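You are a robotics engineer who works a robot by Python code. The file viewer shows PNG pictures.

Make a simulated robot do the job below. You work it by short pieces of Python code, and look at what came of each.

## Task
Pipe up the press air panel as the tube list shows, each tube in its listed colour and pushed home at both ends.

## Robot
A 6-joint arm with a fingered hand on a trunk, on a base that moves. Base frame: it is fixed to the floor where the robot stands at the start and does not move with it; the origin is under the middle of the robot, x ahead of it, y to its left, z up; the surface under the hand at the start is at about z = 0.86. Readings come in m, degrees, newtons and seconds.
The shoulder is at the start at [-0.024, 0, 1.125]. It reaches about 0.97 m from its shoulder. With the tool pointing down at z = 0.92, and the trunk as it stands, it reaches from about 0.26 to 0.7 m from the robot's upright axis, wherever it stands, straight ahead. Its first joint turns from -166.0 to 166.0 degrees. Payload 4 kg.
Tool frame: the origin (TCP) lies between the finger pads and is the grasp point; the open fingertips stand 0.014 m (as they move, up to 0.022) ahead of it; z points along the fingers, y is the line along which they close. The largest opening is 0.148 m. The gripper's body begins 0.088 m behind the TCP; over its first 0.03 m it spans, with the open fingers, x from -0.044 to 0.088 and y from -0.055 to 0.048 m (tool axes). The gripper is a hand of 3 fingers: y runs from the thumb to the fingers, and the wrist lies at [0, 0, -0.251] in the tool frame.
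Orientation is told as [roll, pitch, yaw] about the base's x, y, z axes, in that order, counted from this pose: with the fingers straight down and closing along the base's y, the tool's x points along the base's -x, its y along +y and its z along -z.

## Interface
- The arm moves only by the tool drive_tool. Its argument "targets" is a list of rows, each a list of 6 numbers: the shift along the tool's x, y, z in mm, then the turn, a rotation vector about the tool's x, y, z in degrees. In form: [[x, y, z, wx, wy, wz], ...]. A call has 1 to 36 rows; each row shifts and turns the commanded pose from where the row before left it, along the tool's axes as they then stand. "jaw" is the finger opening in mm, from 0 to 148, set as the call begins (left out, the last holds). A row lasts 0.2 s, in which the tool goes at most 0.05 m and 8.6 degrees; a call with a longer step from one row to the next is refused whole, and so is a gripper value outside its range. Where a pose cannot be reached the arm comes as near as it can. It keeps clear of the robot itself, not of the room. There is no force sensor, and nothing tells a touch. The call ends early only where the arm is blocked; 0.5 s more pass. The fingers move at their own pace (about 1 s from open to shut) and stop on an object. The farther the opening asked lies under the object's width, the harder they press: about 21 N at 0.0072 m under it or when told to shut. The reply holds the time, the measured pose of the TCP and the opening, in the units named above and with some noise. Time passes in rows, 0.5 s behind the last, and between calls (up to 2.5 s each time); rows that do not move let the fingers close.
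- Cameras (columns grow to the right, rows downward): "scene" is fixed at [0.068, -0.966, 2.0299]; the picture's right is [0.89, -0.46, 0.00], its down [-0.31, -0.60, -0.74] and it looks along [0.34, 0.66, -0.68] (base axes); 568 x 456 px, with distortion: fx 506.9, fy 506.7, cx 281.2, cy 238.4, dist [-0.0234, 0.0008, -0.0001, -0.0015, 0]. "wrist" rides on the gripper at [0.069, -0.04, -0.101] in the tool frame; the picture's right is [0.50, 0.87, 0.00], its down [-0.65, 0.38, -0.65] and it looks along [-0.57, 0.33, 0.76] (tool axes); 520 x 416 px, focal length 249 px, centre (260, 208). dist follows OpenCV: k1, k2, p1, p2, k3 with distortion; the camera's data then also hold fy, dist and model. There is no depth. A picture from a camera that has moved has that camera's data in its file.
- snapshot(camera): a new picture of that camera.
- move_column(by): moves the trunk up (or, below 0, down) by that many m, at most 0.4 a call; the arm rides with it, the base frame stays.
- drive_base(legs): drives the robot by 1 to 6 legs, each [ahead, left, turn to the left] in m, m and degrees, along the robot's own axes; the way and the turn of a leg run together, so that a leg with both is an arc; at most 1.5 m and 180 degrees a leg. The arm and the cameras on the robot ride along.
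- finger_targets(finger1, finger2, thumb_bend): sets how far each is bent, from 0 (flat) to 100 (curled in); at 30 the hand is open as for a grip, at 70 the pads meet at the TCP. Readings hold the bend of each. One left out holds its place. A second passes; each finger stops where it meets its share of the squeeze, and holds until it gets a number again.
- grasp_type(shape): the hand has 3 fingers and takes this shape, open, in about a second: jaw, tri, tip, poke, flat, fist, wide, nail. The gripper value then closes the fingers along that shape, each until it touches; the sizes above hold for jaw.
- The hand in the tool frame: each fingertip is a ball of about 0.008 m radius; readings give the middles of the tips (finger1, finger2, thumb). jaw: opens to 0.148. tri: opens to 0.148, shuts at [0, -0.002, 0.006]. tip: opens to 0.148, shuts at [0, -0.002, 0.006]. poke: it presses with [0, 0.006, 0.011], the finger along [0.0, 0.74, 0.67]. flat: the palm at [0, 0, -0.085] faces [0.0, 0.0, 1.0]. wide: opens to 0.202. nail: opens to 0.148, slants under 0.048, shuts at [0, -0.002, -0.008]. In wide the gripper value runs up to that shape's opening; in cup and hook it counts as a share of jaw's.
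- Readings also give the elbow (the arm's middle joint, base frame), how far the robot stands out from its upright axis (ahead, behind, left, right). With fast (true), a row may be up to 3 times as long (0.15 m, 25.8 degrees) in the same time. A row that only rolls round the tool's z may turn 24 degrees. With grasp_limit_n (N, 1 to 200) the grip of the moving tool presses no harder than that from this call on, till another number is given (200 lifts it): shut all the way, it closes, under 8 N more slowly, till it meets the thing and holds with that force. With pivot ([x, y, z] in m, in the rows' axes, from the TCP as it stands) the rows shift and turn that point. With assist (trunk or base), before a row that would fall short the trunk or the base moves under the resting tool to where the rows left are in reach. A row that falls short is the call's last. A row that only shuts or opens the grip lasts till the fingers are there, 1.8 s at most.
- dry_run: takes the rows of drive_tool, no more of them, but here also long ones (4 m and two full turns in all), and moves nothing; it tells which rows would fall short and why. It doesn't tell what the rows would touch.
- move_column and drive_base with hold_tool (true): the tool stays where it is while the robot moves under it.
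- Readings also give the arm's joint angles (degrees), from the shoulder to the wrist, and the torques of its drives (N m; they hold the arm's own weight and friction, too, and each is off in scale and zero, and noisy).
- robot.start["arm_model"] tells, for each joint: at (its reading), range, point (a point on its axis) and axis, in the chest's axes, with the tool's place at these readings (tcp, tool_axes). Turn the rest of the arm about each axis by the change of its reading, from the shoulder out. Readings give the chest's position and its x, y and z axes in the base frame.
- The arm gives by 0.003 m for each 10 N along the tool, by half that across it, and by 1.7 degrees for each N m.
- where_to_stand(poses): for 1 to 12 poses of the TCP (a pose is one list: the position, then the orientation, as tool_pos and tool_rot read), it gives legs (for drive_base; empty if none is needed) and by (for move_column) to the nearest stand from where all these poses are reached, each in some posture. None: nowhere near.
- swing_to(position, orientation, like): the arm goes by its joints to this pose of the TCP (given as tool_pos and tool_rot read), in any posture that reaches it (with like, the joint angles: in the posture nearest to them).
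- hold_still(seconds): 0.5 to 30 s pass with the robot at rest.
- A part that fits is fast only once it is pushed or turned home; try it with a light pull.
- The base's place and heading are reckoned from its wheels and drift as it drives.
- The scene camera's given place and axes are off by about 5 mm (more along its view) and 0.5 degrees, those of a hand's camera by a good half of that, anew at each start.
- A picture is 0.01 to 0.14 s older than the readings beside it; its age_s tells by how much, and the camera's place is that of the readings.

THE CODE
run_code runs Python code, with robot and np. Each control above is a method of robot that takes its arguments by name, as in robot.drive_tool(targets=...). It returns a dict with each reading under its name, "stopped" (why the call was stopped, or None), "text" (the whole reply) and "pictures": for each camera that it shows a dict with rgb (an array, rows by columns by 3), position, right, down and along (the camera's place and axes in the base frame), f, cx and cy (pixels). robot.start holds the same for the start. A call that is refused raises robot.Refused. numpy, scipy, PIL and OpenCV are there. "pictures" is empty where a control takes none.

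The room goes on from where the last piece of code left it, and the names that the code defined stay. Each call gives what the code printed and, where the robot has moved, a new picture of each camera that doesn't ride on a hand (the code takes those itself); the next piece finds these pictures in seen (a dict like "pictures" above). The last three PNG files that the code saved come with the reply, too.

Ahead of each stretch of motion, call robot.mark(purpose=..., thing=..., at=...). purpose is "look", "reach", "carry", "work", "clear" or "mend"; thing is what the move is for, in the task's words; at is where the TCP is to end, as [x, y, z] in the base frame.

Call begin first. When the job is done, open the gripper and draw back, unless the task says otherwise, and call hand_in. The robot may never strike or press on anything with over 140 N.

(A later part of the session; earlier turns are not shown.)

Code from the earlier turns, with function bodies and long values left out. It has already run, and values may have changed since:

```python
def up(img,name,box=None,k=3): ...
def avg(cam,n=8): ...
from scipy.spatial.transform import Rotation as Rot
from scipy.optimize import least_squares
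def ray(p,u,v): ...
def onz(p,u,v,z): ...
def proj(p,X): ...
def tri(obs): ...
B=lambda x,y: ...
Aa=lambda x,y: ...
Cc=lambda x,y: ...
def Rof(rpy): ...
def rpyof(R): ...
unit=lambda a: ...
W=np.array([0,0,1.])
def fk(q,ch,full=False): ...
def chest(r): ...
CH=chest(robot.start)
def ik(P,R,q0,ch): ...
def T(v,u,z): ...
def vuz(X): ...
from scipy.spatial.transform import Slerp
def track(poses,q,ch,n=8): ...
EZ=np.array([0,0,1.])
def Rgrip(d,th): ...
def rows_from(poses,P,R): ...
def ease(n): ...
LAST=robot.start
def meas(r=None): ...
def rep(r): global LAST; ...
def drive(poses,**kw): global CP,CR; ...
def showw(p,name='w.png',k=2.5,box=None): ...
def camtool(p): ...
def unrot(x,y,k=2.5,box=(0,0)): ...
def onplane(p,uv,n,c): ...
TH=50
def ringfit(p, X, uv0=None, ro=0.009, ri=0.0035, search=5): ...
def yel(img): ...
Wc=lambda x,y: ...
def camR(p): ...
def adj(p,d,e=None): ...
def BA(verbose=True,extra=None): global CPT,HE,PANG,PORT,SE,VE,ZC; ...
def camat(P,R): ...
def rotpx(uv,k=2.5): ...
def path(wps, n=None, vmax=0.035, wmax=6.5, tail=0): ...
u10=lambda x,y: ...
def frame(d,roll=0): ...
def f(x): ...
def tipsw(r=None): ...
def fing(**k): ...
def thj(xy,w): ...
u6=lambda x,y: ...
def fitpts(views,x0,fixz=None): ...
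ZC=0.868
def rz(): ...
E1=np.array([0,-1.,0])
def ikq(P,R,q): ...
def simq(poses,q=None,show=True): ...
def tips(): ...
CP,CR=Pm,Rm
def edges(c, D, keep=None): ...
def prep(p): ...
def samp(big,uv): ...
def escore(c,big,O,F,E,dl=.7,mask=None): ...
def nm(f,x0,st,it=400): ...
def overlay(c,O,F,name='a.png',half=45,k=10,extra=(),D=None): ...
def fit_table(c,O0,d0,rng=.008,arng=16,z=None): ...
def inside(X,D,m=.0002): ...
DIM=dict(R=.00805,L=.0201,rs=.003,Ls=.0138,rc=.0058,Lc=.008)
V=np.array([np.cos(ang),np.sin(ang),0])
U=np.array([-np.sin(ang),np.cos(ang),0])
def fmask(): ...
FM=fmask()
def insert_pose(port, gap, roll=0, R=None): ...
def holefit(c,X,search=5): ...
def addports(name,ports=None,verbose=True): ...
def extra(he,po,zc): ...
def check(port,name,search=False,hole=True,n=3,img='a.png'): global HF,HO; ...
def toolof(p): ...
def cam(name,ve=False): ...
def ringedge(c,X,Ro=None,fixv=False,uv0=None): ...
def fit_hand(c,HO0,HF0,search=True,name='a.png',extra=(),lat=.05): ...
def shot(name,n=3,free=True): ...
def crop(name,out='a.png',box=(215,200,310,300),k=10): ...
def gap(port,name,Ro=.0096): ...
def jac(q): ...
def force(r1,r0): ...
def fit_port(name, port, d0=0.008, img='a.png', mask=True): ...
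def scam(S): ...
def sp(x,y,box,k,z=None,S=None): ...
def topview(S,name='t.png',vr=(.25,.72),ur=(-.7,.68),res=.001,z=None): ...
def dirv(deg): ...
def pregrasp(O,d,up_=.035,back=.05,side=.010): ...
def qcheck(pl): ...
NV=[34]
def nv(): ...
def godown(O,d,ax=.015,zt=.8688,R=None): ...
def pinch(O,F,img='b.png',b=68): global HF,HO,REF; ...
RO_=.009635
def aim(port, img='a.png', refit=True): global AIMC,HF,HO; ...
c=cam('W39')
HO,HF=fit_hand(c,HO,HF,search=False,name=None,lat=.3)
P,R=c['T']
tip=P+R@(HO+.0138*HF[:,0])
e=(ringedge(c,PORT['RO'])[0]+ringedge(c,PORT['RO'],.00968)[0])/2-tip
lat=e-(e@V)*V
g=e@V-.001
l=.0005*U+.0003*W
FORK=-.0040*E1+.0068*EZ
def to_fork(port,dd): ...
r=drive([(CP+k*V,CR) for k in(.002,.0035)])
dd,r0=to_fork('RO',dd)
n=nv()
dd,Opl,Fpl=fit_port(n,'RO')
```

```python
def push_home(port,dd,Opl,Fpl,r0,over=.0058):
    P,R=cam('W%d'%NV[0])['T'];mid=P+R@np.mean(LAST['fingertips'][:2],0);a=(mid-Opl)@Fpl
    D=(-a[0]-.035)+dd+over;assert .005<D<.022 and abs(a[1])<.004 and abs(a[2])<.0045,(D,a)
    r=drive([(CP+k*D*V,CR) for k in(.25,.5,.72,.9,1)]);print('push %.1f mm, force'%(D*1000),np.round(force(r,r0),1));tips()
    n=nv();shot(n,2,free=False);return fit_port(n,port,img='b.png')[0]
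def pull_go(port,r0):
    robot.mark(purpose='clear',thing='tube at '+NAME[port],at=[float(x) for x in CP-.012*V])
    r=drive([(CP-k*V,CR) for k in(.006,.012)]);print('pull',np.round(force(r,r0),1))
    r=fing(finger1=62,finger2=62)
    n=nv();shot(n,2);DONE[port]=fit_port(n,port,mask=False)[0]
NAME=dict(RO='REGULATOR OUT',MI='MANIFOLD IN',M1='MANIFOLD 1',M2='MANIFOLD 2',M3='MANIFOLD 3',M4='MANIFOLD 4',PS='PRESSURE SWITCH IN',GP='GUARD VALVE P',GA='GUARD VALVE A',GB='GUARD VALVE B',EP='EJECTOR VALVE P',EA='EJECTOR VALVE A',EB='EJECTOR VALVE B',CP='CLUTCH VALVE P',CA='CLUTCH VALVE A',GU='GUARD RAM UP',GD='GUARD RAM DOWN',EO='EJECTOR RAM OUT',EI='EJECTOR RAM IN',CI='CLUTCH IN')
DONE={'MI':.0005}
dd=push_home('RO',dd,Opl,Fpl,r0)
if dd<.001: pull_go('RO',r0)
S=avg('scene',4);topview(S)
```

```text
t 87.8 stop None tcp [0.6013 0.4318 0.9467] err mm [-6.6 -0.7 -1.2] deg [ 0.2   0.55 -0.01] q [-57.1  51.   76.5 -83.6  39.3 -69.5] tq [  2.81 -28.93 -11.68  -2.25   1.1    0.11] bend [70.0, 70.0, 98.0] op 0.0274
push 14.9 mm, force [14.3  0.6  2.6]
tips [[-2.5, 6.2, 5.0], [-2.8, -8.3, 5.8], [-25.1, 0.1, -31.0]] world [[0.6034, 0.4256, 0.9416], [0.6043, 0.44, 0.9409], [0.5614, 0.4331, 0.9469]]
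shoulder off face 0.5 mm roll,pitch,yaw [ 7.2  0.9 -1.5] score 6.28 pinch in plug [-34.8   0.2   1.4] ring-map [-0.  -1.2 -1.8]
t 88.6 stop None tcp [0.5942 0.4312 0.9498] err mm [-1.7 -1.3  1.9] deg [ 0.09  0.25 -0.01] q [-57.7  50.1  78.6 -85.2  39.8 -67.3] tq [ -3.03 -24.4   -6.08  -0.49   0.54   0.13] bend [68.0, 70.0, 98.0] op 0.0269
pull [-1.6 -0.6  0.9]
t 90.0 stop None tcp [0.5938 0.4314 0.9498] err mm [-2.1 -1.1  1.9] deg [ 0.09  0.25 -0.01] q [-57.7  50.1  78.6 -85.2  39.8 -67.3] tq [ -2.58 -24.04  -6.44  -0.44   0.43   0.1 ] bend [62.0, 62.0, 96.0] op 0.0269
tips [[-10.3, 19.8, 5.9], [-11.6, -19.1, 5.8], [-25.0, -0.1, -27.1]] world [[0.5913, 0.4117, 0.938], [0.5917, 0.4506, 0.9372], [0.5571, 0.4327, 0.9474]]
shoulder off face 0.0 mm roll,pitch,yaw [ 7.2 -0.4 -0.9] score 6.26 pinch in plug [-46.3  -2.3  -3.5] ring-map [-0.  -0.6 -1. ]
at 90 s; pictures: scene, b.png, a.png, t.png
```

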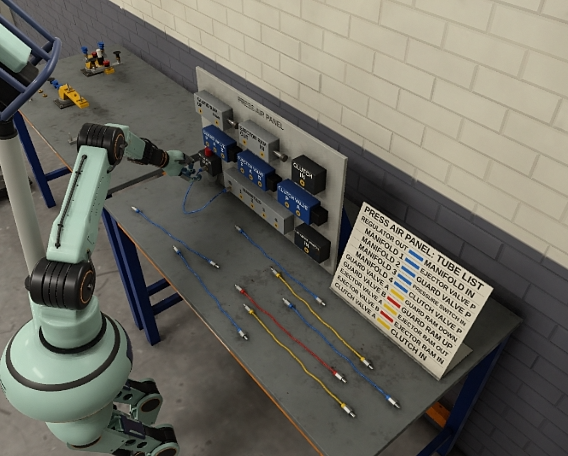

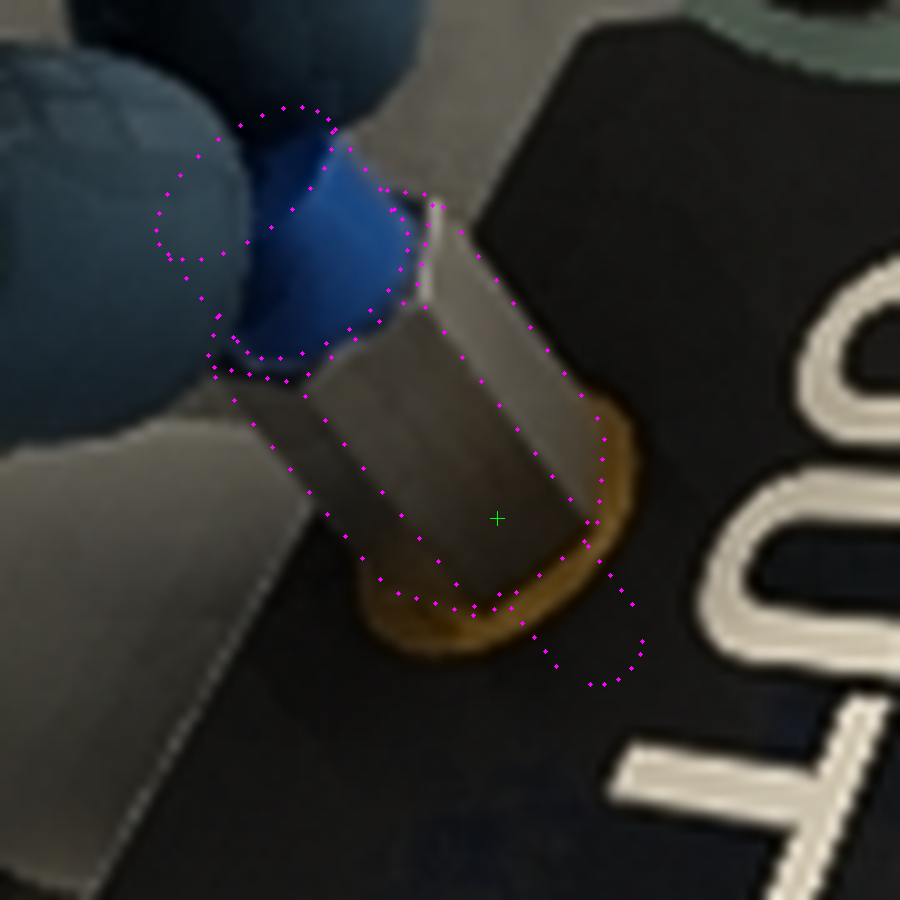

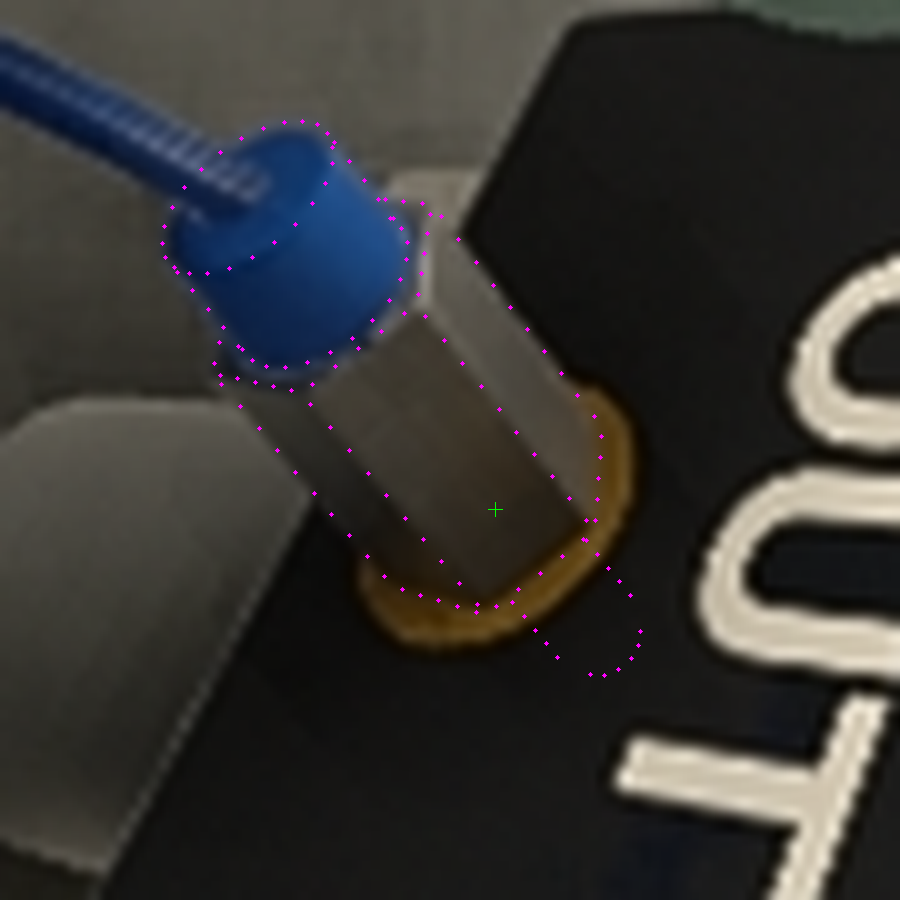

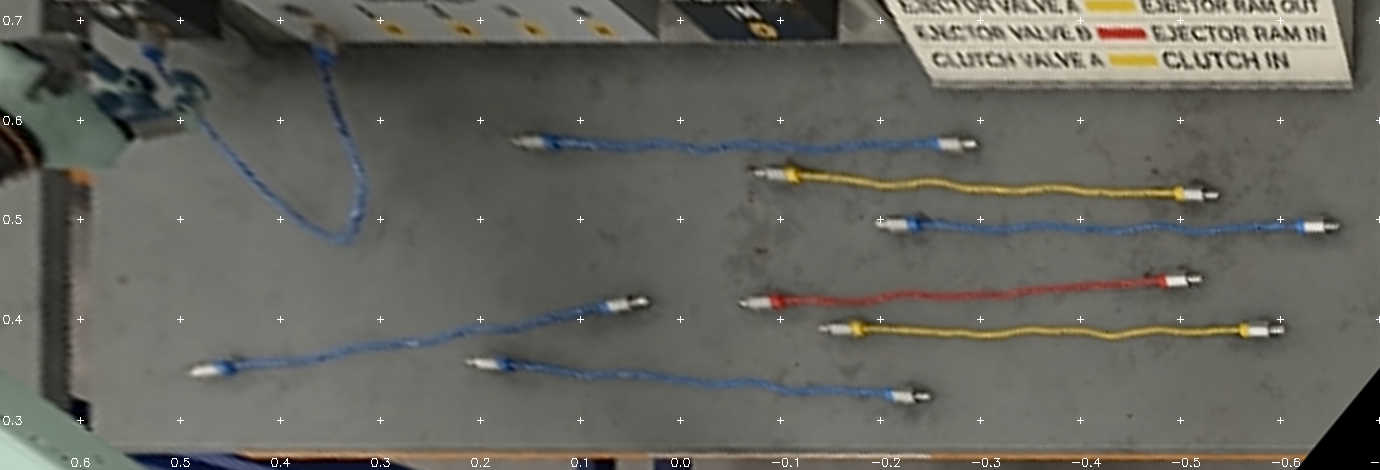

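```python
for n_ in PORT: PORT[n_]=PORT[n_]-.0009*U-.0004*W
def leave(up_=.035,back=.025): return (CP+up_*W-back*V,CR,2)
def reach(O,d,thing,via=(),rng=.012,arng=20,first=None):
    Pn,Rn=pregrasp(O,d)
    pl=path([first or leave(),*via,(Pn+.035*W-.01*d,Rn),(Pn,Rn,2)]);qcheck(pl)
    robot.mark(purpose='reach',thing=thing,at=[float(x) for x in O-.014*d+.013*W])
    for i in range(0,len(pl),36): r=drive(pl[i:i+36])
    n=nv();shot(n);c=cam(n);showw(c,k=2);O,F=fit_table(c,O,d,rng,arng);overlay(c,O,F,k=8);return O,F
O,F=reach(T(.4186,.0488,ZC),dirv(-80.6),'blue tube for MANIFOLD 1 - EJECTOR VALVE P',via=[(T(.50,.27,1.0),Rgrip(dirv(-35),TH))])
```

```text
rows 20 q min [-60.  35.  79. -85.  40. -67.] max [-49.  49. 107. -51.  73. -24.] step [2. 2. 3. 3. 4. 4.] end [-49.  40. 107. -52.  70. -24.]
t 94.4 stop None tcp [0.399  0.1072 0.9122] err mm [ 0.5 -1.9 -0.5] deg [-0.11  0.08 -0.09] q [-48.5  40.5 106.5 -52.4  70.  -23.8] tq [ -2.08 -19.54  -4.1   -0.25   0.82   0.08] bend [62.0, 62.0, 96.0] op 0.0269
plug [0.417  0.0482 0.8677] dir -80.6 roll 2.1 score 7.18
at 94 s; pictures: scene, w.png, a.png
```

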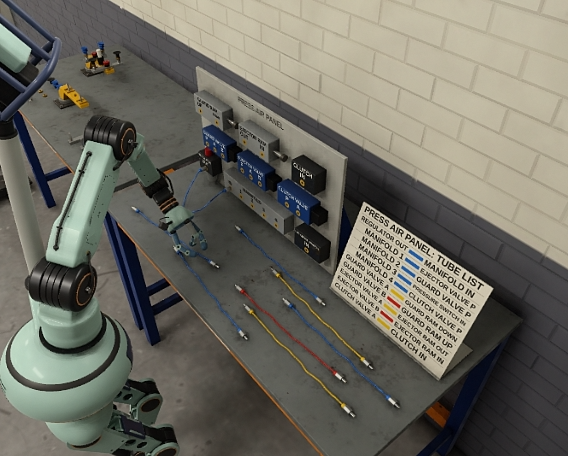

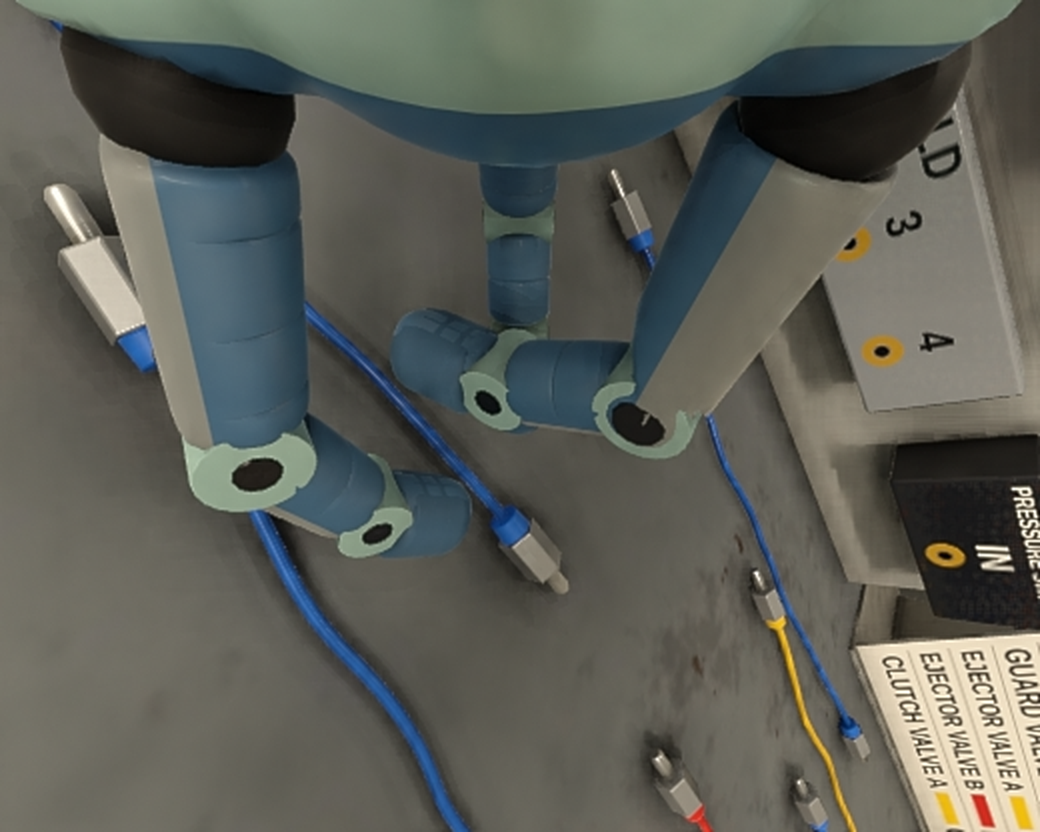

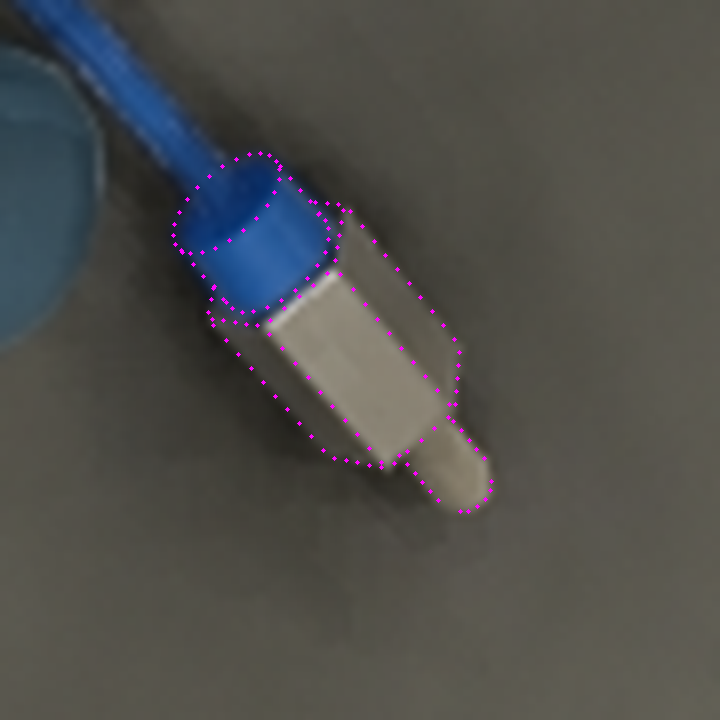

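```python
def aim(port,img='a.png',refit=True,Ro=None):
    global HO,HF,AIMC
    n=nv();shot(n);c=cam(n);P,R=c['T'];Ro=Ro or (.00972 if port in('RO','PS','CI') else RO_)
    C1,R1,k,_=ringedge(c,PORT[port]);C2=ringedge(c,PORT[port],Ro)[0];wt=.35 if k>50 and abs((C1-C2)@V)<.002 else 0;C=C1+(C2-C1)*wt
    old=HO+.0138*HF[:,0]
    if refit: HO,HF=fit_hand(c,HO,HF,search=False,name=img,extra=[C],lat=.2)
    else: overlay(c,P+R@HO,R@HF,img,extra=[C])
    e=C-(P+R@(HO+.0138*HF[:,0]));a=vuz(R@HF[:,0]);AIMC=C
    print(n,'ring R %.2f n %d'%(R1*1000,k),'ring-map',np.round(vuz(C-PORT[port])*1000,1),'size-plane %.1f'%((C2-C1)@V*1000),'tip shift',np.round(vuz(R@(HO+.0138*HF[:,0]-old))*1000,1),'\nport - tip mm',np.round(vuz(e)*1000,2),'axis left %.1f up %.1f deg'%(np.degrees(a[1]),np.degrees(a[2])));return e
def carry(port,thing,via=(),roll=0,lift=.04,back=.04,gap_=.010):
    Pi,Ri=insert_pose(port,gap_,roll)
    vs=[(w[0],Slerp([0,1],Rot.from_matrix([CR,Ri]))(w[1]).as_matrix()) if np.isscalar(w[1]) else w for w in via]
    pl=path([(CP+lift*W,CR,2),*vs,(Pi-back*V,Ri),(Pi,Ri,2.5)],tail=1);qcheck(pl)
    robot.mark(purpose='carry',thing=thing+' to '+NAME[port],at=[float(x) for x in Pi])
    for i in range(0,len(pl),36): r=drive(pl[i:i+36])
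    tips();return aim(port)
godown(O,F[:,0]);pinch(O,F)
e=carry('M1','blue tube, first end',via=[(T(.50,.11,.955),.55)],back=.03)
S=avg('scene',3);topview(S)
```

```text
t 95.8 stop None tcp [0.4146 0.0621 0.8823] err mm [-0.2  0.4  1.4] deg [-0.11  0.08 -0.12] q [-42.7  42.8 108.5 -58.1  65.2 -21.9] tq [ -1.6  -19.76  -2.98  -0.27   0.86   0.12] bend [62.0, 62.0, 96.0] op 0.0269
pinch vs plug: along -16.3 left -0.2 up 2.5 force [ 0.  -1.2 -0.8]
t 97.1 stop None tcp [0.4146 0.062  0.8822] err mm [-0.2  0.3  1.3] deg [-0.11  0.08 -0.12] q [-42.7  42.8 108.5 -58.1  65.1 -21.9] tq [ -1.52 -19.64  -3.36  -0.25   0.94   0.11] bend [66.0, 66.0, 96.0] op 0.0273
tips [[-7.3, 12.6, 8.4], [-7.3, -12.6, 8.8], [-25.0, -0.1, -27.1]] world [[0.4024, 0.0582, 0.8712], [0.4273, 0.062, 0.8709], [0.4087, 0.0984, 0.8804]]
tip distance 25.2
held: score 7.07 pitch up -0.1 yaw left -0.1 roll 6.6; pinch in plug frame [-16.    0.7   4.3] tip(tool) [ 8.5  0.3 34.2] spread [0.2, 0.3, 0.3, 0.7]
rows 22 q min [ -45.   29.  109. -129.   28.  -36.] max [-37.  42. 120. -57.  67. -23.] step [1. 2. 2. 6. 3. 1.] end [ -37.   33.  110. -127.   28.  -36.]
t 101.8 stop None tcp [0.597  0.2066 0.9568] err mm [ 0.  -0.7  1.1] deg [ 0.1   0.11 -0.11] q [ -37.5   32.6  110.4 -126.6   27.9  -36.9] tq [ -1.08 -19.54  -5.61  -0.22   0.76   0.12] bend [66.0, 66.0, 94.0] op 0.0266
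tips [[-8.2, 13.5, 9.0], [-7.8, -12.2, 7.7], [-25.0, -0.1, -27.1]] world [[0.5987, 0.1931, 0.9447], [0.5979, 0.2188, 0.9459], [0.5602, 0.2067, 0.9551]]
held: score 6.77 pitch up -1.3 yaw left -0.5 roll 10.8; pinch in plug frame [-16.5   0.1   5.4] tip(tool) [ 6.8  0.  35.4] spread []
W48 ring R 9.56 n 72 ring-map [ 0.  -0.4  0.4] size-plane 0.1 tip shift [-0.2  0.3 -2.1] 
port - tip mm [10.17 -0.37  1.9 ] axis left -0.4 up -1.3 deg
at 102 s; pictures: scene, b.png, a.png, t.png
```

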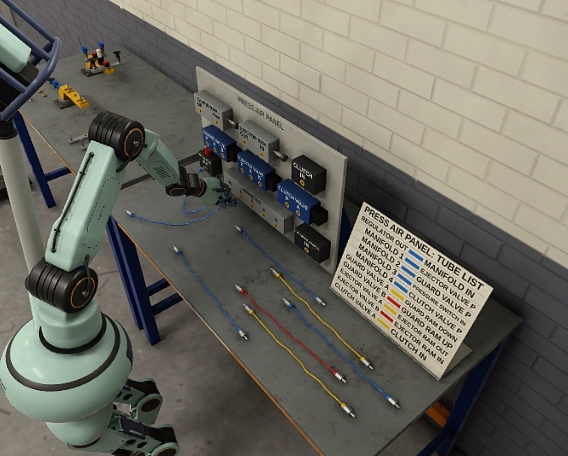

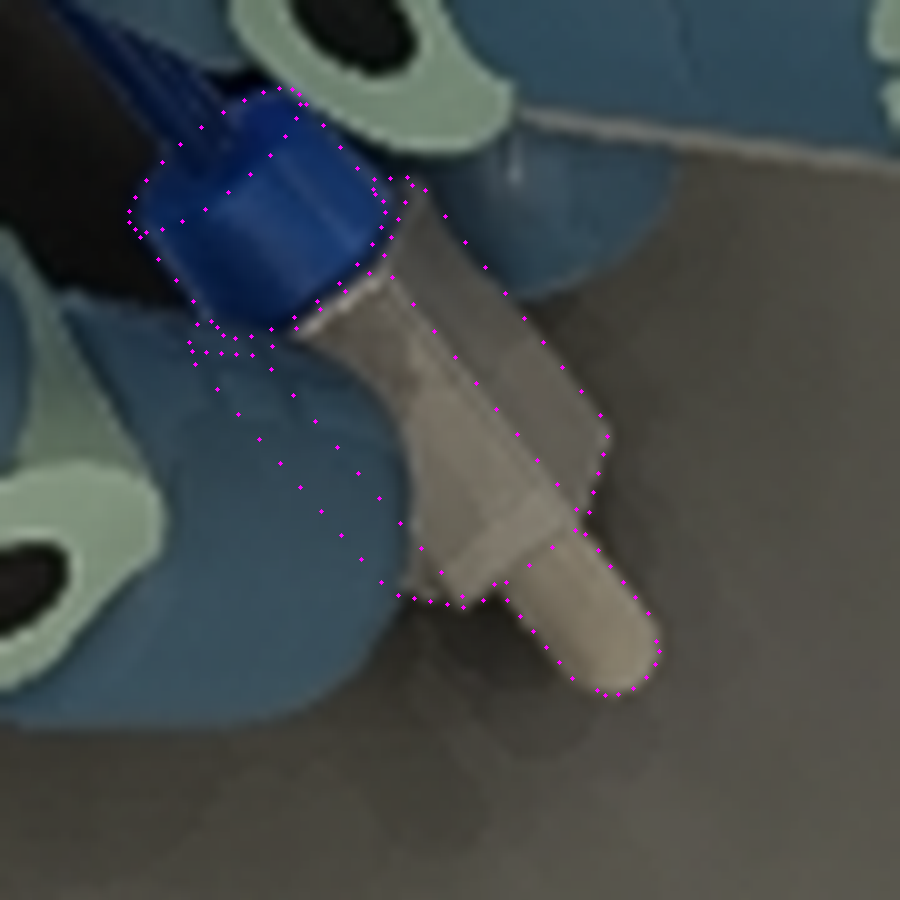

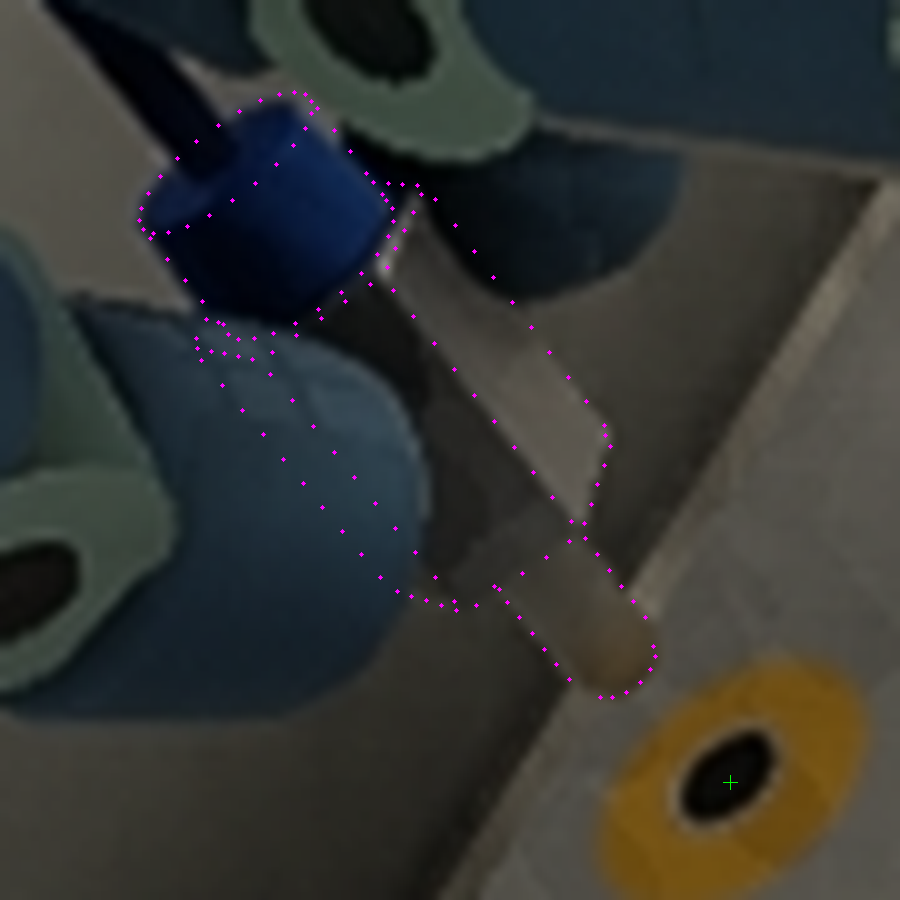

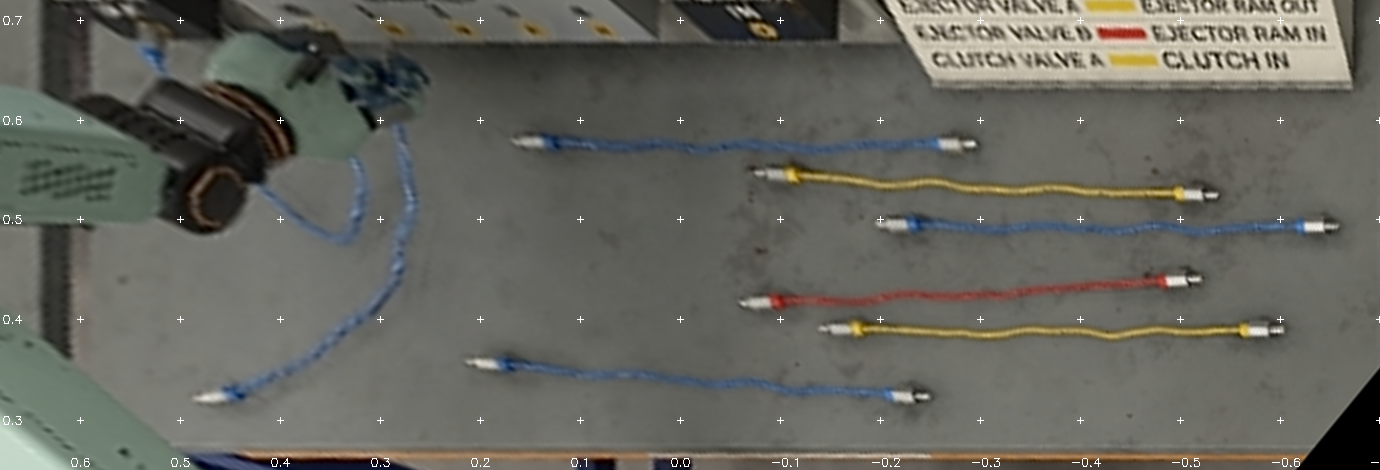

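```python
def feed(port,e,depth=.009):
    robot.mark(purpose='work',thing='push the tube home in '+NAME[port],at=[float(x) for x in CP+e+depth*V])
    lat=e-(e@V)*V;g=e@V-.0012
    r=drive([(CP+lat+k*g*V,CR) for k in(.5,.85,1)]);r0=r
    e=aim(port,'c.png',refit=False);lat=e-(e@V)*V;assert np.linalg.norm(lat)<.004
    g=e@V+depth
    r=drive([(CP+lat+k*V,CR) for k in(.0005,g*.35,g*.7,g)]);print('force',np.round(force(r,r0),1));tips()
    n=nv();shot(n,2,free=False);return fit_port(n,port)[0]
dd=feed('M1',e)
```

```text
t 102.8 stop None tcp [0.6037 0.2074 0.9579] err mm [-2.3  0.5  0.3] deg [ 0.1   0.11 -0.11] q [ -37.1   33.   109.  -125.5   27.1  -38.4] tq [ -1.68 -19.57  -5.76  -0.12   0.74   0.06] bend [66.0, 66.0, 96.0] op 0.0264
W49 ring R 9.67 n 64 ring-map [-0.3 -0.   0.2] size-plane -0.9 tip shift [0. 0. 0.] 
port - tip mm [ 2.76 -0.27 -0.04] axis left -0.5 up -1.3 deg
t 104.3 stop None tcp [0.6176 0.205  0.9589] err mm [-0.1 -1.7  1.4] deg [-0.1   0.11 -0.11] q [ -36.4   33.9  106.7 -124.3   25.9  -40.4] tq [  0.34 -19.06  -6.19  -0.18   0.99   0.01] bend [66.0, 66.0, 95.0] op 0.0258
force [ 4.9 -0.9 -3.1]
tips [[-8.4, 11.9, 7.2], [-8.4, -11.3, 8.0], [-25.0, -0.1, -27.1]] world [[0.6178, 0.193, 0.9479], [0.6184, 0.2162, 0.9473], [0.5808, 0.205, 0.9572]]
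shoulder off face 6.6 mm roll,pitch,yaw [ 0.9 -1.3  2. ] score 5.65 pinch in plug [-14.5  -0.2   6.8] ring-map [-0.  -0.9  1. ]
at 104 s; pictures: scene, c.png, a.png
```

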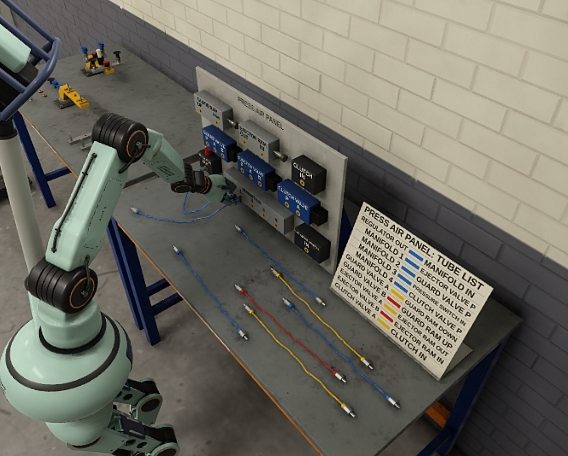

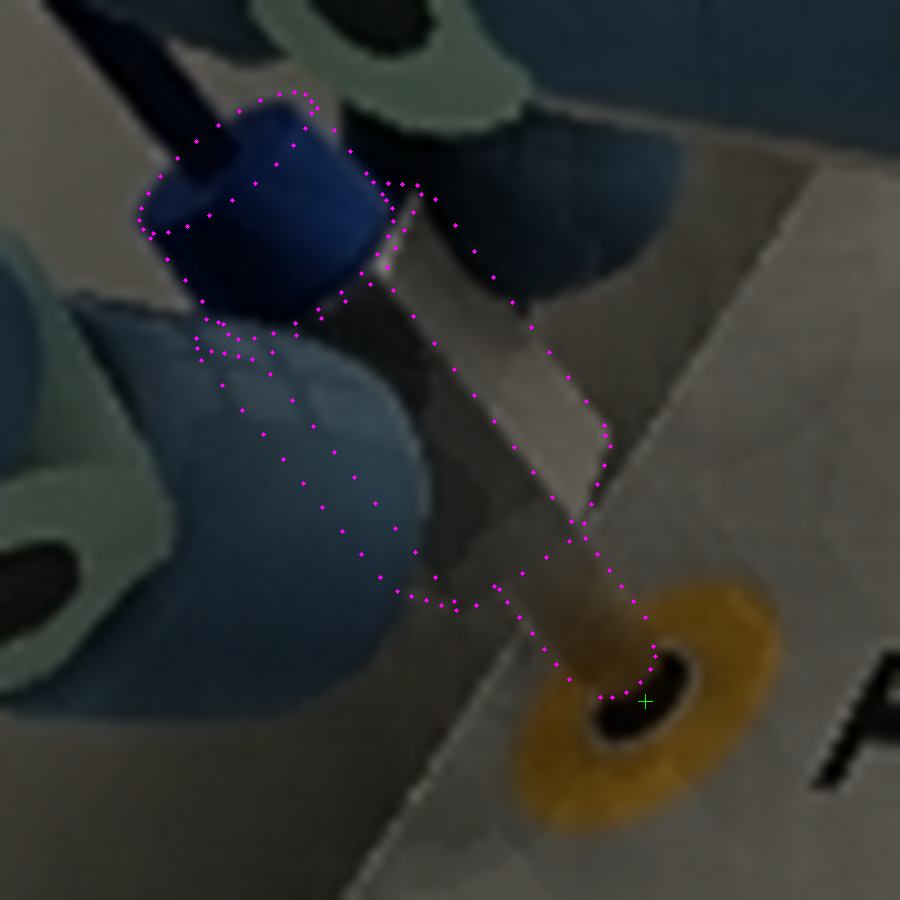

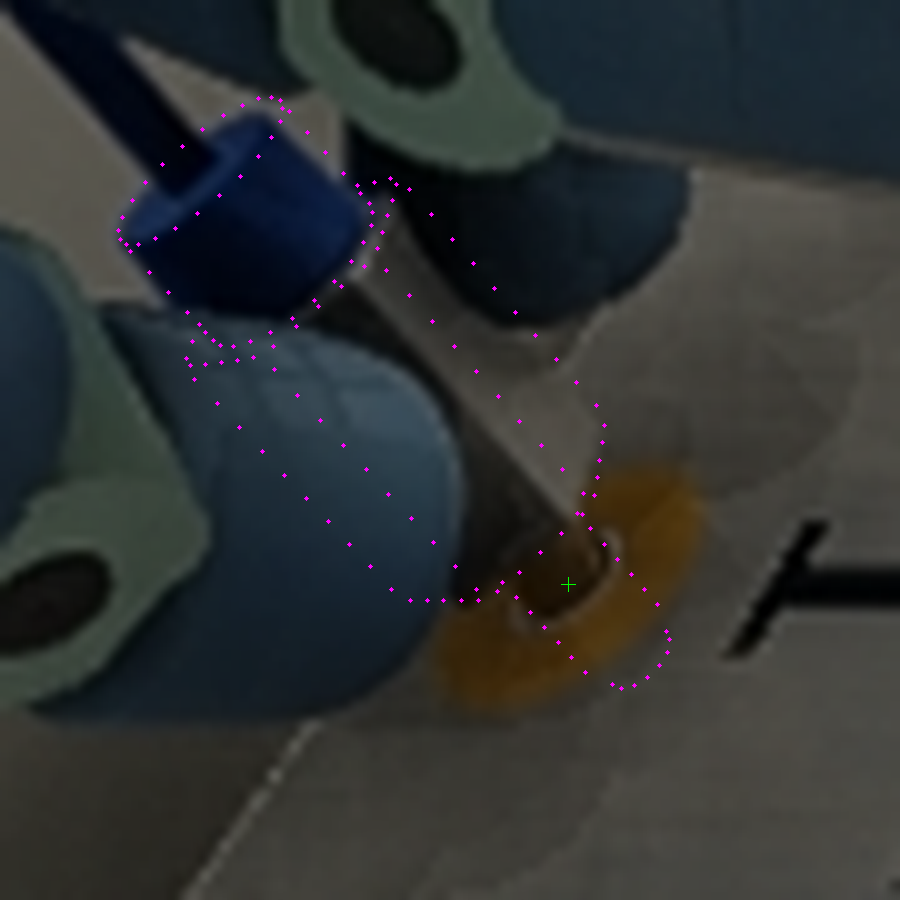

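```python
def fit_port(name,port,d0=.008,img='a.png',mask=True,C=None):
    c=cam(name);big=prep(c);C=ringedge(c,PORT[port])[0] if C is None else C;F0=frame(V)
    def pose(x):
        F=F0@Rot.from_rotvec([0,x[2],x[3]]).as_matrix()@Rot.from_rotvec([x[1],0,0]).as_matrix();return C+x[4]*U+x[5]*W-x[0]*F[:,0],F
    def mk(x):
        O,F=pose(x);E=edges((c['position']-O)@F,DIM);X=O+E[0]@F.T;uv=np.round(proj(c,X)).astype(int).clip(0,415);return E,(1.-FM[uv[:,1],uv[:,0]]*mask)*((X-C)@V<-.0003)
    sc=lambda x,E,m,dl=.7:escore(c,big,*pose(x),E,dl,m)-.1*((x[4]/.0005)**2+(x[5]/.0005)**2)-.01*((x[2]/.03)**2+(x[3]/.03)**2)
    out=[]
    for ro in np.radians(np.arange(-25,35,10)):
        for d_ in np.arange(0,.0135,.001):
            x=np.array([d_,ro,0,0,0,0]);E,m=mk(x)
            for pt in(0,-.05): x[2]=pt;out.append((sc(x,E,m,1.2),d_,ro,pt))
    res=[]
    for _,d_,ro,pt in sorted(out,reverse=True)[:5]:
        x=np.array([d_,ro,pt,0,0,0])
        for it in range(2):E,m=mk(x);x,s=nm(lambda y:sc(y,E,m),x,[.0005,.05,.02,.02,.0002,.0002],250)
        res.append((s,x))
    s,x=max(res,key=lambda t:t[0]);O,F=pose(x);P,R=c['T'];mid=P+R@np.mean(c['r']['fingertips'][:2],0)
    print(name,'shoulder off face %.1f mm'%(x[0]*1000),'roll,pitch,yaw',np.round(np.degrees(x[1:4]),1),'score %.2f'%s,'pinch in plug',np.round((mid-O)@frame(F[:,0])*1000,1),'ring-map',np.round(vuz(C-PORT[port])*1000,1))
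    if img:overlay(c,O,F,img,extra=[C],k=8)
    return x[0],O,frame(F[:,0])
def seat(port):
    dd,r0=to_fork(port,None)
    n=nv();shot(n,2);dd,Opl,Fpl=fit_port(n,port,img='c.png')
    dd=push_home(port,dd,Opl,Fpl,r0)
    if dd<.0012: pull_go(port,r0)
    else: print('NOT HOME')
    S=avg('scene',3);topview(S);return S
S=seat('M1')
```

```text
t 105.5 stop None tcp [0.618  0.2045 0.9589] err mm [ 0.2 -2.2  1.4] deg [ 0.    0.01 -0.11] q [ -36.3   34.   106.5 -124.4   25.9  -40.3] tq [ -1.4  -20.37  -5.57  -0.13   0.78   0.08] bend [62.0, 62.0, 96.0] op 0.0261
tips [[-11.8, 19.8, 6.0], [-12.3, -18.9, 5.9], [-25.0, -0.1, -27.1]] world [[0.615, 0.1847, 0.946], [0.6146, 0.2234, 0.9457], [0.5811, 0.2046, 0.9571]]
W51 shoulder off face 6.5 mm roll,pitch,yaw [10.4 -3.7  0.2] score 6.15 pinch in plug [-17.4  -2.2   7.1] ring-map [-0.   0.9 -0.7]
to fork [-24.5   1.8 -11.8]
t 106.5 stop None tcp [0.593  0.2086 0.9445] err mm [-0.3  0.1 -1.2] deg [ 0.    0.01 -0.11] q [ -37.7   33.7  111.  -128.7   29.1  -34.1] tq [ -1.3  -19.36  -5.47  -0.07   0.74   0.  ] bend [62.0, 62.0, 95.0] op 0.0264
t 107.6 stop None tcp [0.5928 0.2085 0.9447] err mm [-0.4  0.  -1. ] deg [-0.    0.11 -0.01] q [ -37.7   33.7  111.  -128.7   29.   -34.3] tq [ -1.47 -20.    -5.52  -0.2    0.95   0.05] bend [69.0, 69.0, 96.0] op 0.0257
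tips [[-5.1, 8.5, 6.9], [-5.7, -7.8, 6.5], [-25.0, -0.1, -27.1]] world [[0.5949, 0.2, 0.9364], [0.5941, 0.2163, 0.9362], [0.556, 0.2086, 0.943]]
W52 shoulder off face 6.6 mm roll,pitch,yaw [ 8.4 -2.5 -1.1] score 5.98 pinch in plug [-37.8   0.2  -1.9] ring-map [-0.   0.4  0.4]
t 108.9 stop None tcp [0.6014 0.2089 0.9454] err mm [-7.   0.4 -0.3] deg [-0.    0.51 -0.11] q [ -37.1   34.4  108.8 -126.9   27.5  -36.7] tq [  1.24 -24.75 -13.21  -1.13   3.29   0.04] bend [69.0, 70.0, 98.0] op 0.0281
push 15.2 mm, force [16.   0.8  3.8]
tips [[-4.5, 8.2, 6.2], [-3.5, -6.8, 6.3], [-26.1, -0.7, -30.3]] world [[0.6032, 0.2007, 0.938], [0.6039, 0.2157, 0.9387], [0.5614, 0.2096, 0.9452]]
W53 shoulder off face -0.3 mm roll,pitch,yaw [ 8.7 -0.7 -1.7] score 5.85 pinch in plug [-35.5  -0.6  -1.6] ring-map [-0.   1.1 -0. ]
t 109.9 stop None tcp [0.597  0.2088 0.9468] err mm [0.5 0.3 1.1] deg [-0.    0.21 -0.11] q [ -37.4   33.8  110.2 -128.3   28.6  -35. ] tq [ -1.83 -19.79  -4.7   -0.04   0.53   0.05] bend [69.0, 70.0, 99.0] op 0.028
pull [-2.8  0.1  1.1]
t 111.0 stop None tcp [0.5963 0.2072 0.9463] err mm [-0.1 -1.3  0.6] deg [-0.    0.21 -0.11] q [ -37.5   33.7  110.4 -128.3   28.6  -34.9] tq [ -1.42 -19.54  -5.08  -0.16   0.79   0.06] bend [62.0, 62.0, 95.0] op 0.0271
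tips [[-10.9, 21.0, 6.1], [-10.4, -19.1, 5.8], [-25.4, 0.3, -29.0]] world [[0.594, 0.1862, 0.934], [0.5941, 0.2263, 0.9346], [0.5578, 0.2069, 0.9456]]
W54 shoulder off face -0.1 mm roll,pitch,yaw [11.5 -0.6 -2.3] score 5.82 pinch in plug [-44.7  -1.6  -5.6] ring-map [-0.  -0.1  0. ]
at 111 s; pictures: scene, b.png, a.png, t.png
```

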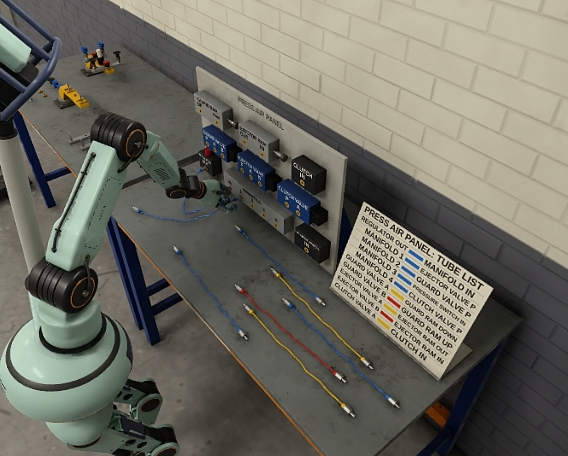

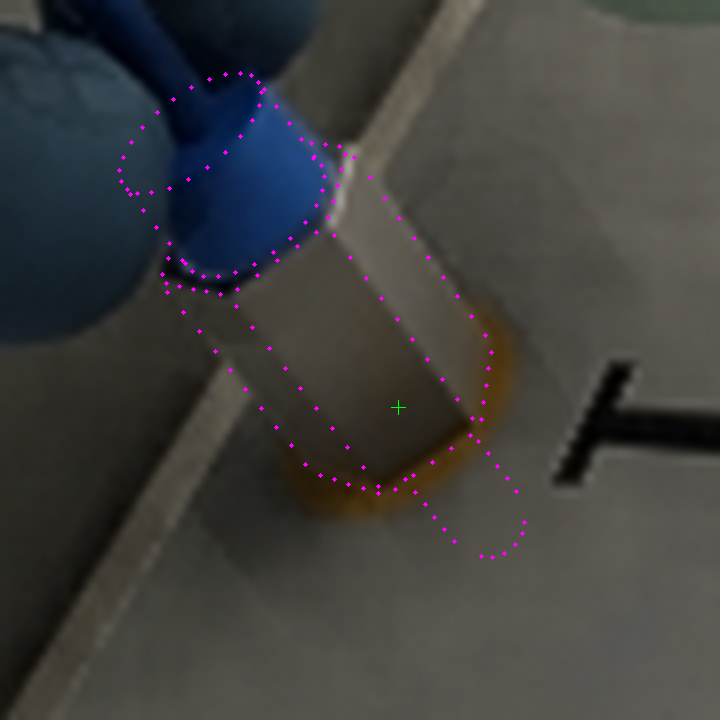

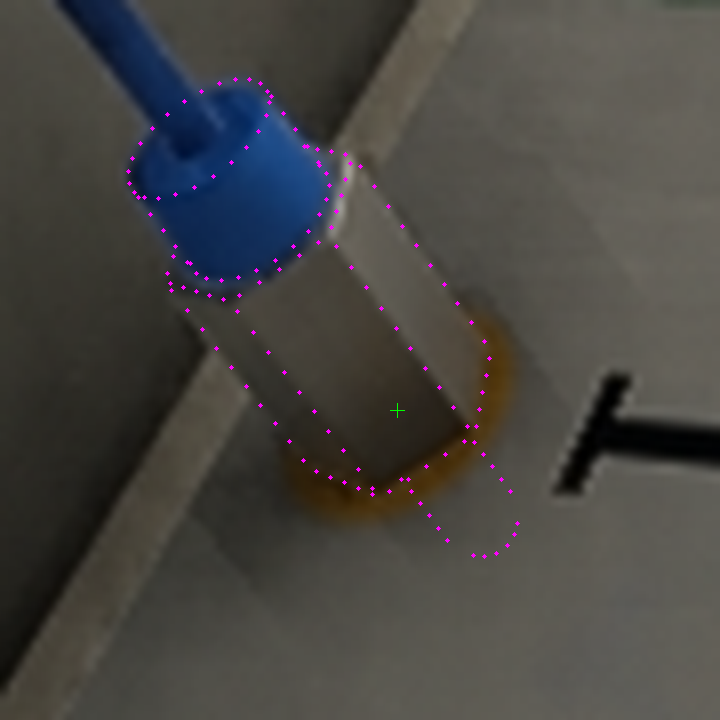

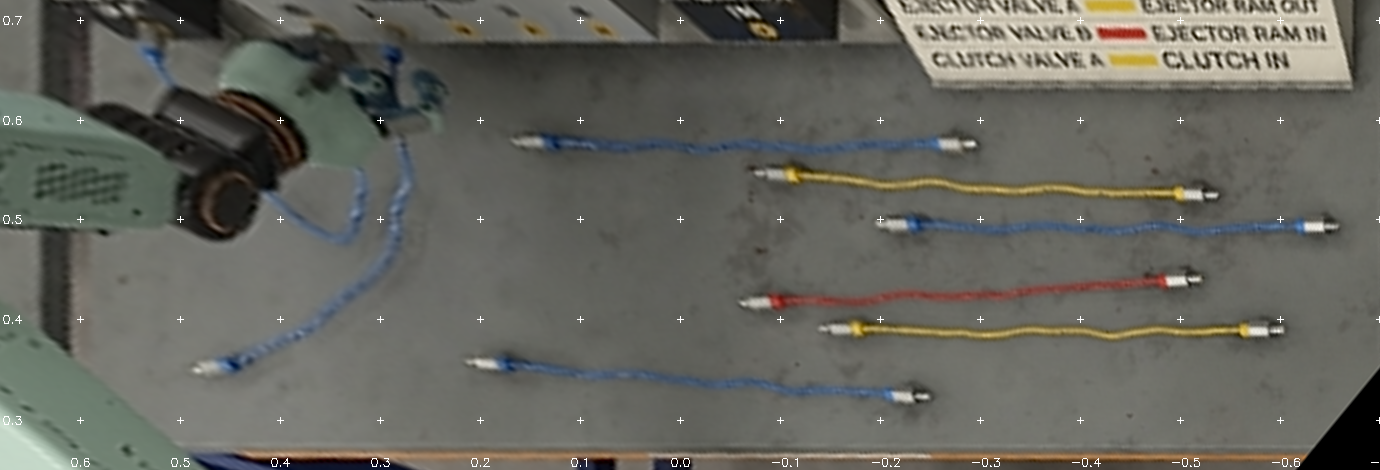

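```python
def orth(R): return Rot.from_matrix(R).as_matrix()
def qsolve(P,R,sign):
    best=None
    for q4 in(40,90,135):
        q,e=ik(P,R,[-np.degrees(np.arctan2(P[1],P[0])),35,0,105,sign*q4,50,0],CH)
        q[6]=(q[6]+180)%360-180;q[4]=(q[4]+180)%360-180
        if e<1e-4 and q[5]>0: return q
    raise Exception('no ik')
def loopwps(PA,RA,PB,RB,via=(),q5mid=22,n=6):
    # way points between two poses along which the wrist goes round under the forearm
    qa=ikq(PA,RA,LAST['joint angles']) ;qb=qsolve(PB,RB,-np.sign(qa[4]))
    Ps=np.array([PA,*via,PB]);t=np.r_[0,np.cumsum(np.linalg.norm(np.diff(Ps,axis=0),axis=1))];out=[];q=qa.copy()
    def xy(q_): return q_[5]*np.array([np.cos(np.radians(q_[4])),np.sin(np.radians(q_[4]))])
    a,b=xy(qa),xy(qb);m=np.array([q5mid,0.]);ctl=2*m-(a+b)/2 if (a+b)[0]/2<q5mid else (a+b)/2
    for s in np.linspace(0,1,n+1)[1:-1]:
        P=np.array([np.interp(s*t[-1],t,Ps[:,k]) for k in range(3)]);w=(1-s)**2*a+2*s*(1-s)*ctl+s*s*b
        q4=np.degrees(np.arctan2(w[1],w[0]));q5=np.linalg.norm(w);q6=(qa[4]+qa[6])*(1-s)+(qb[4]+qb[6])*s-q4
        f=lambda x:fk([x[0],x[1],0,x[2],q4,q5,q6],CH)[0]-P
        x=least_squares(f,q[[0,1,3]]).x;qp=q;q=np.array([x[0],x[1],0,x[2],q4,q5,q6]);out.append((P,orth(fk(q,CH)[1]),abs(q4-qp[4])/22))
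    return out
d=dirv(97);O=T(.350,.475,ZC);Pn,Rn=pregrasp(O,d);lv=leave(.04,.05)
via=loopwps(lv[0],CR,Pn+.035*W-.01*d,Rn,[T(.47,.30,.98)])
pl=path([lv,*via,(Pn+.035*W-.01*d,Rn),(Pn,Rn,2)]);Q=simq(pl[::2]);qcheck(pl)
print(np.round([np.degrees(np.arcsin(-R[2,2])) for P,R in pl]))
```

```text
[ -38.   32.  112. -128.   29.  -35.] [0.5856 0.2085 0.9544] wrist [0.393  0.2081 1.1154] 
[ -40.   28.  117. -126.   30.  -36.] [0.5618 0.2087 0.9733] wrist [0.3695 0.2084 1.1345] 
[ -41.   25.  119. -121.   29.  -36.] [0.5452 0.2114 0.9846] wrist [0.356  0.2116 1.1495] 
[ -42.   24.  118. -114.   27.  -34.] [0.5391 0.2173 0.9851] wrist [0.3571 0.2176 1.1579] 
[ -42.   24.  117. -106.   25.  -33.] [0.5336 0.2239 0.9847] wrist [0.3599 0.2227 1.166 ] 
[-43.  24. 116. -98.  22. -32.] [0.5275 0.2312 0.9843] wrist [0.3632 0.2262 1.1739] 
[-43.  23. 115. -89.  20. -30.] [0.5211 0.2389 0.9838] wrist [0.3665 0.2277 1.1813] 
[-43.  23. 114. -77.  19. -31.] [0.5142 0.2472 0.9833] wrist [0.37   0.2315 1.1881] 
[-43.  23. 112. -63.  19. -33.] [0.5069 0.2558 0.9827] wrist [0.374  0.237  1.1948] 
[-43.  23. 111. -50.  19. -33.] [0.4994 0.2648 0.9822] wrist [0.3779 0.2401 1.2004] 
[-43.  23. 110. -38.  18. -33.] [0.4916 0.2741 0.9816] wrist [0.3811 0.2408 1.2045] 
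[-43.  23. 109. -27.  19. -31.] [0.4835 0.2835 0.9805] wrist [0.3848 0.2438 1.2079] 
[-44.  23. 108. -17.  21. -28.] [0.4752 0.2929 0.9792] wrist [0.3887 0.2464 1.2102] 
[-43.  23. 107.  -7.  22. -24.] [0.4669 0.3025 0.9779] wrist [0.3914 0.2465 1.2106] 
[-43.  24. 107.   1.  23. -19.] [0.4584 0.3119 0.9762] wrist [0.3933 0.2457 1.2094] 
[-43.  24. 107.   9.  24. -13.] [0.4497 0.3209 0.9735] wrist [0.397  0.2463 1.2073] 
[-43.  25. 106.  17.  26.  -8.] [0.441  0.3298 0.9708] wrist [0.3992 0.245  1.2033] 
[-42.  25. 107.  25.  26.  -3.] [0.4325 0.3385 0.968 ] wrist [0.3991 0.242  1.1973] 
[-42.  26. 107.  32.  28.   3.] [0.4242 0.347  0.9654] wrist [0.4011 0.24   1.1913] 
[-41.  27. 107.  38.  30.   8.] [0.4163 0.3552 0.9629] wrist [0.4034 0.2374 1.1841] 
[-41.  27. 108.  46.  31.  13.] [0.4085 0.3632 0.9604] wrist [0.4031 0.2338 1.1754] 
[-41.  28. 109.  53.  32.  17.] [0.4011 0.3708 0.958 ] wrist [0.4006 0.2299 1.1657] 
[-40.  29. 109.  58.  34.  22.] [0.3941 0.378  0.9558] wrist [0.4016 0.2268 1.1561] 
[-40.  30. 109.  63.  37.  28.] [0.3877 0.3846 0.9538] wrist [0.4029 0.2236 1.1457] 
[-39.  31. 110.  68.  39.  32.] [0.3817 0.3908 0.9518] wrist [0.402  0.2202 1.1348] 
[-39.  32. 111.  73.  40.  35.] [0.3761 0.3965 0.9501] wrist [0.3991 0.217  1.124 ] 
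[-39.  33. 112.  78.  42.  38.] [0.3712 0.4018 0.9477] wrist [0.3948 0.2146 1.1133] 
[-39.  35. 112.  81.  42.  38.] [0.3686 0.4069 0.9369] wrist [0.3921 0.2163 1.0986] 
[-39.  37. 111.  84.  42.  35.] [0.3678 0.4118 0.9203] wrist [0.3913 0.2209 1.0817] 
rows 58 q min [ -44.   23.  106. -128.   18.  -36.] max [-38.  38. 119.  85.  42.  38.] step [1. 2. 2. 7. 1. 3.] end [-39.  38. 111.  85.  42.  34.]
Traceback (most recent call last):
  File "code66", line 24, in <module>
    pl=path([lv,*via,(Pn+.035*W-.01*d,Rn),(Pn,Rn,2)]);Q=simq(pl[::2]);qcheck(pl)
                                                                      ~~~~~~^^^^
  File "code52", line 9, in qcheck
    t=robot.dry_run(targets=rows_from(pl,CP,CR))['text'];assert t.startswith('every row'),t
      ~~~~~~~~~~~~~^^^^^^^^^^^^^^^^^^^^^^^^^^^^^
Refused: the rows must be a list of 1 to 36 entries
at 111 s; pictures: none, as the robot has not moved
```

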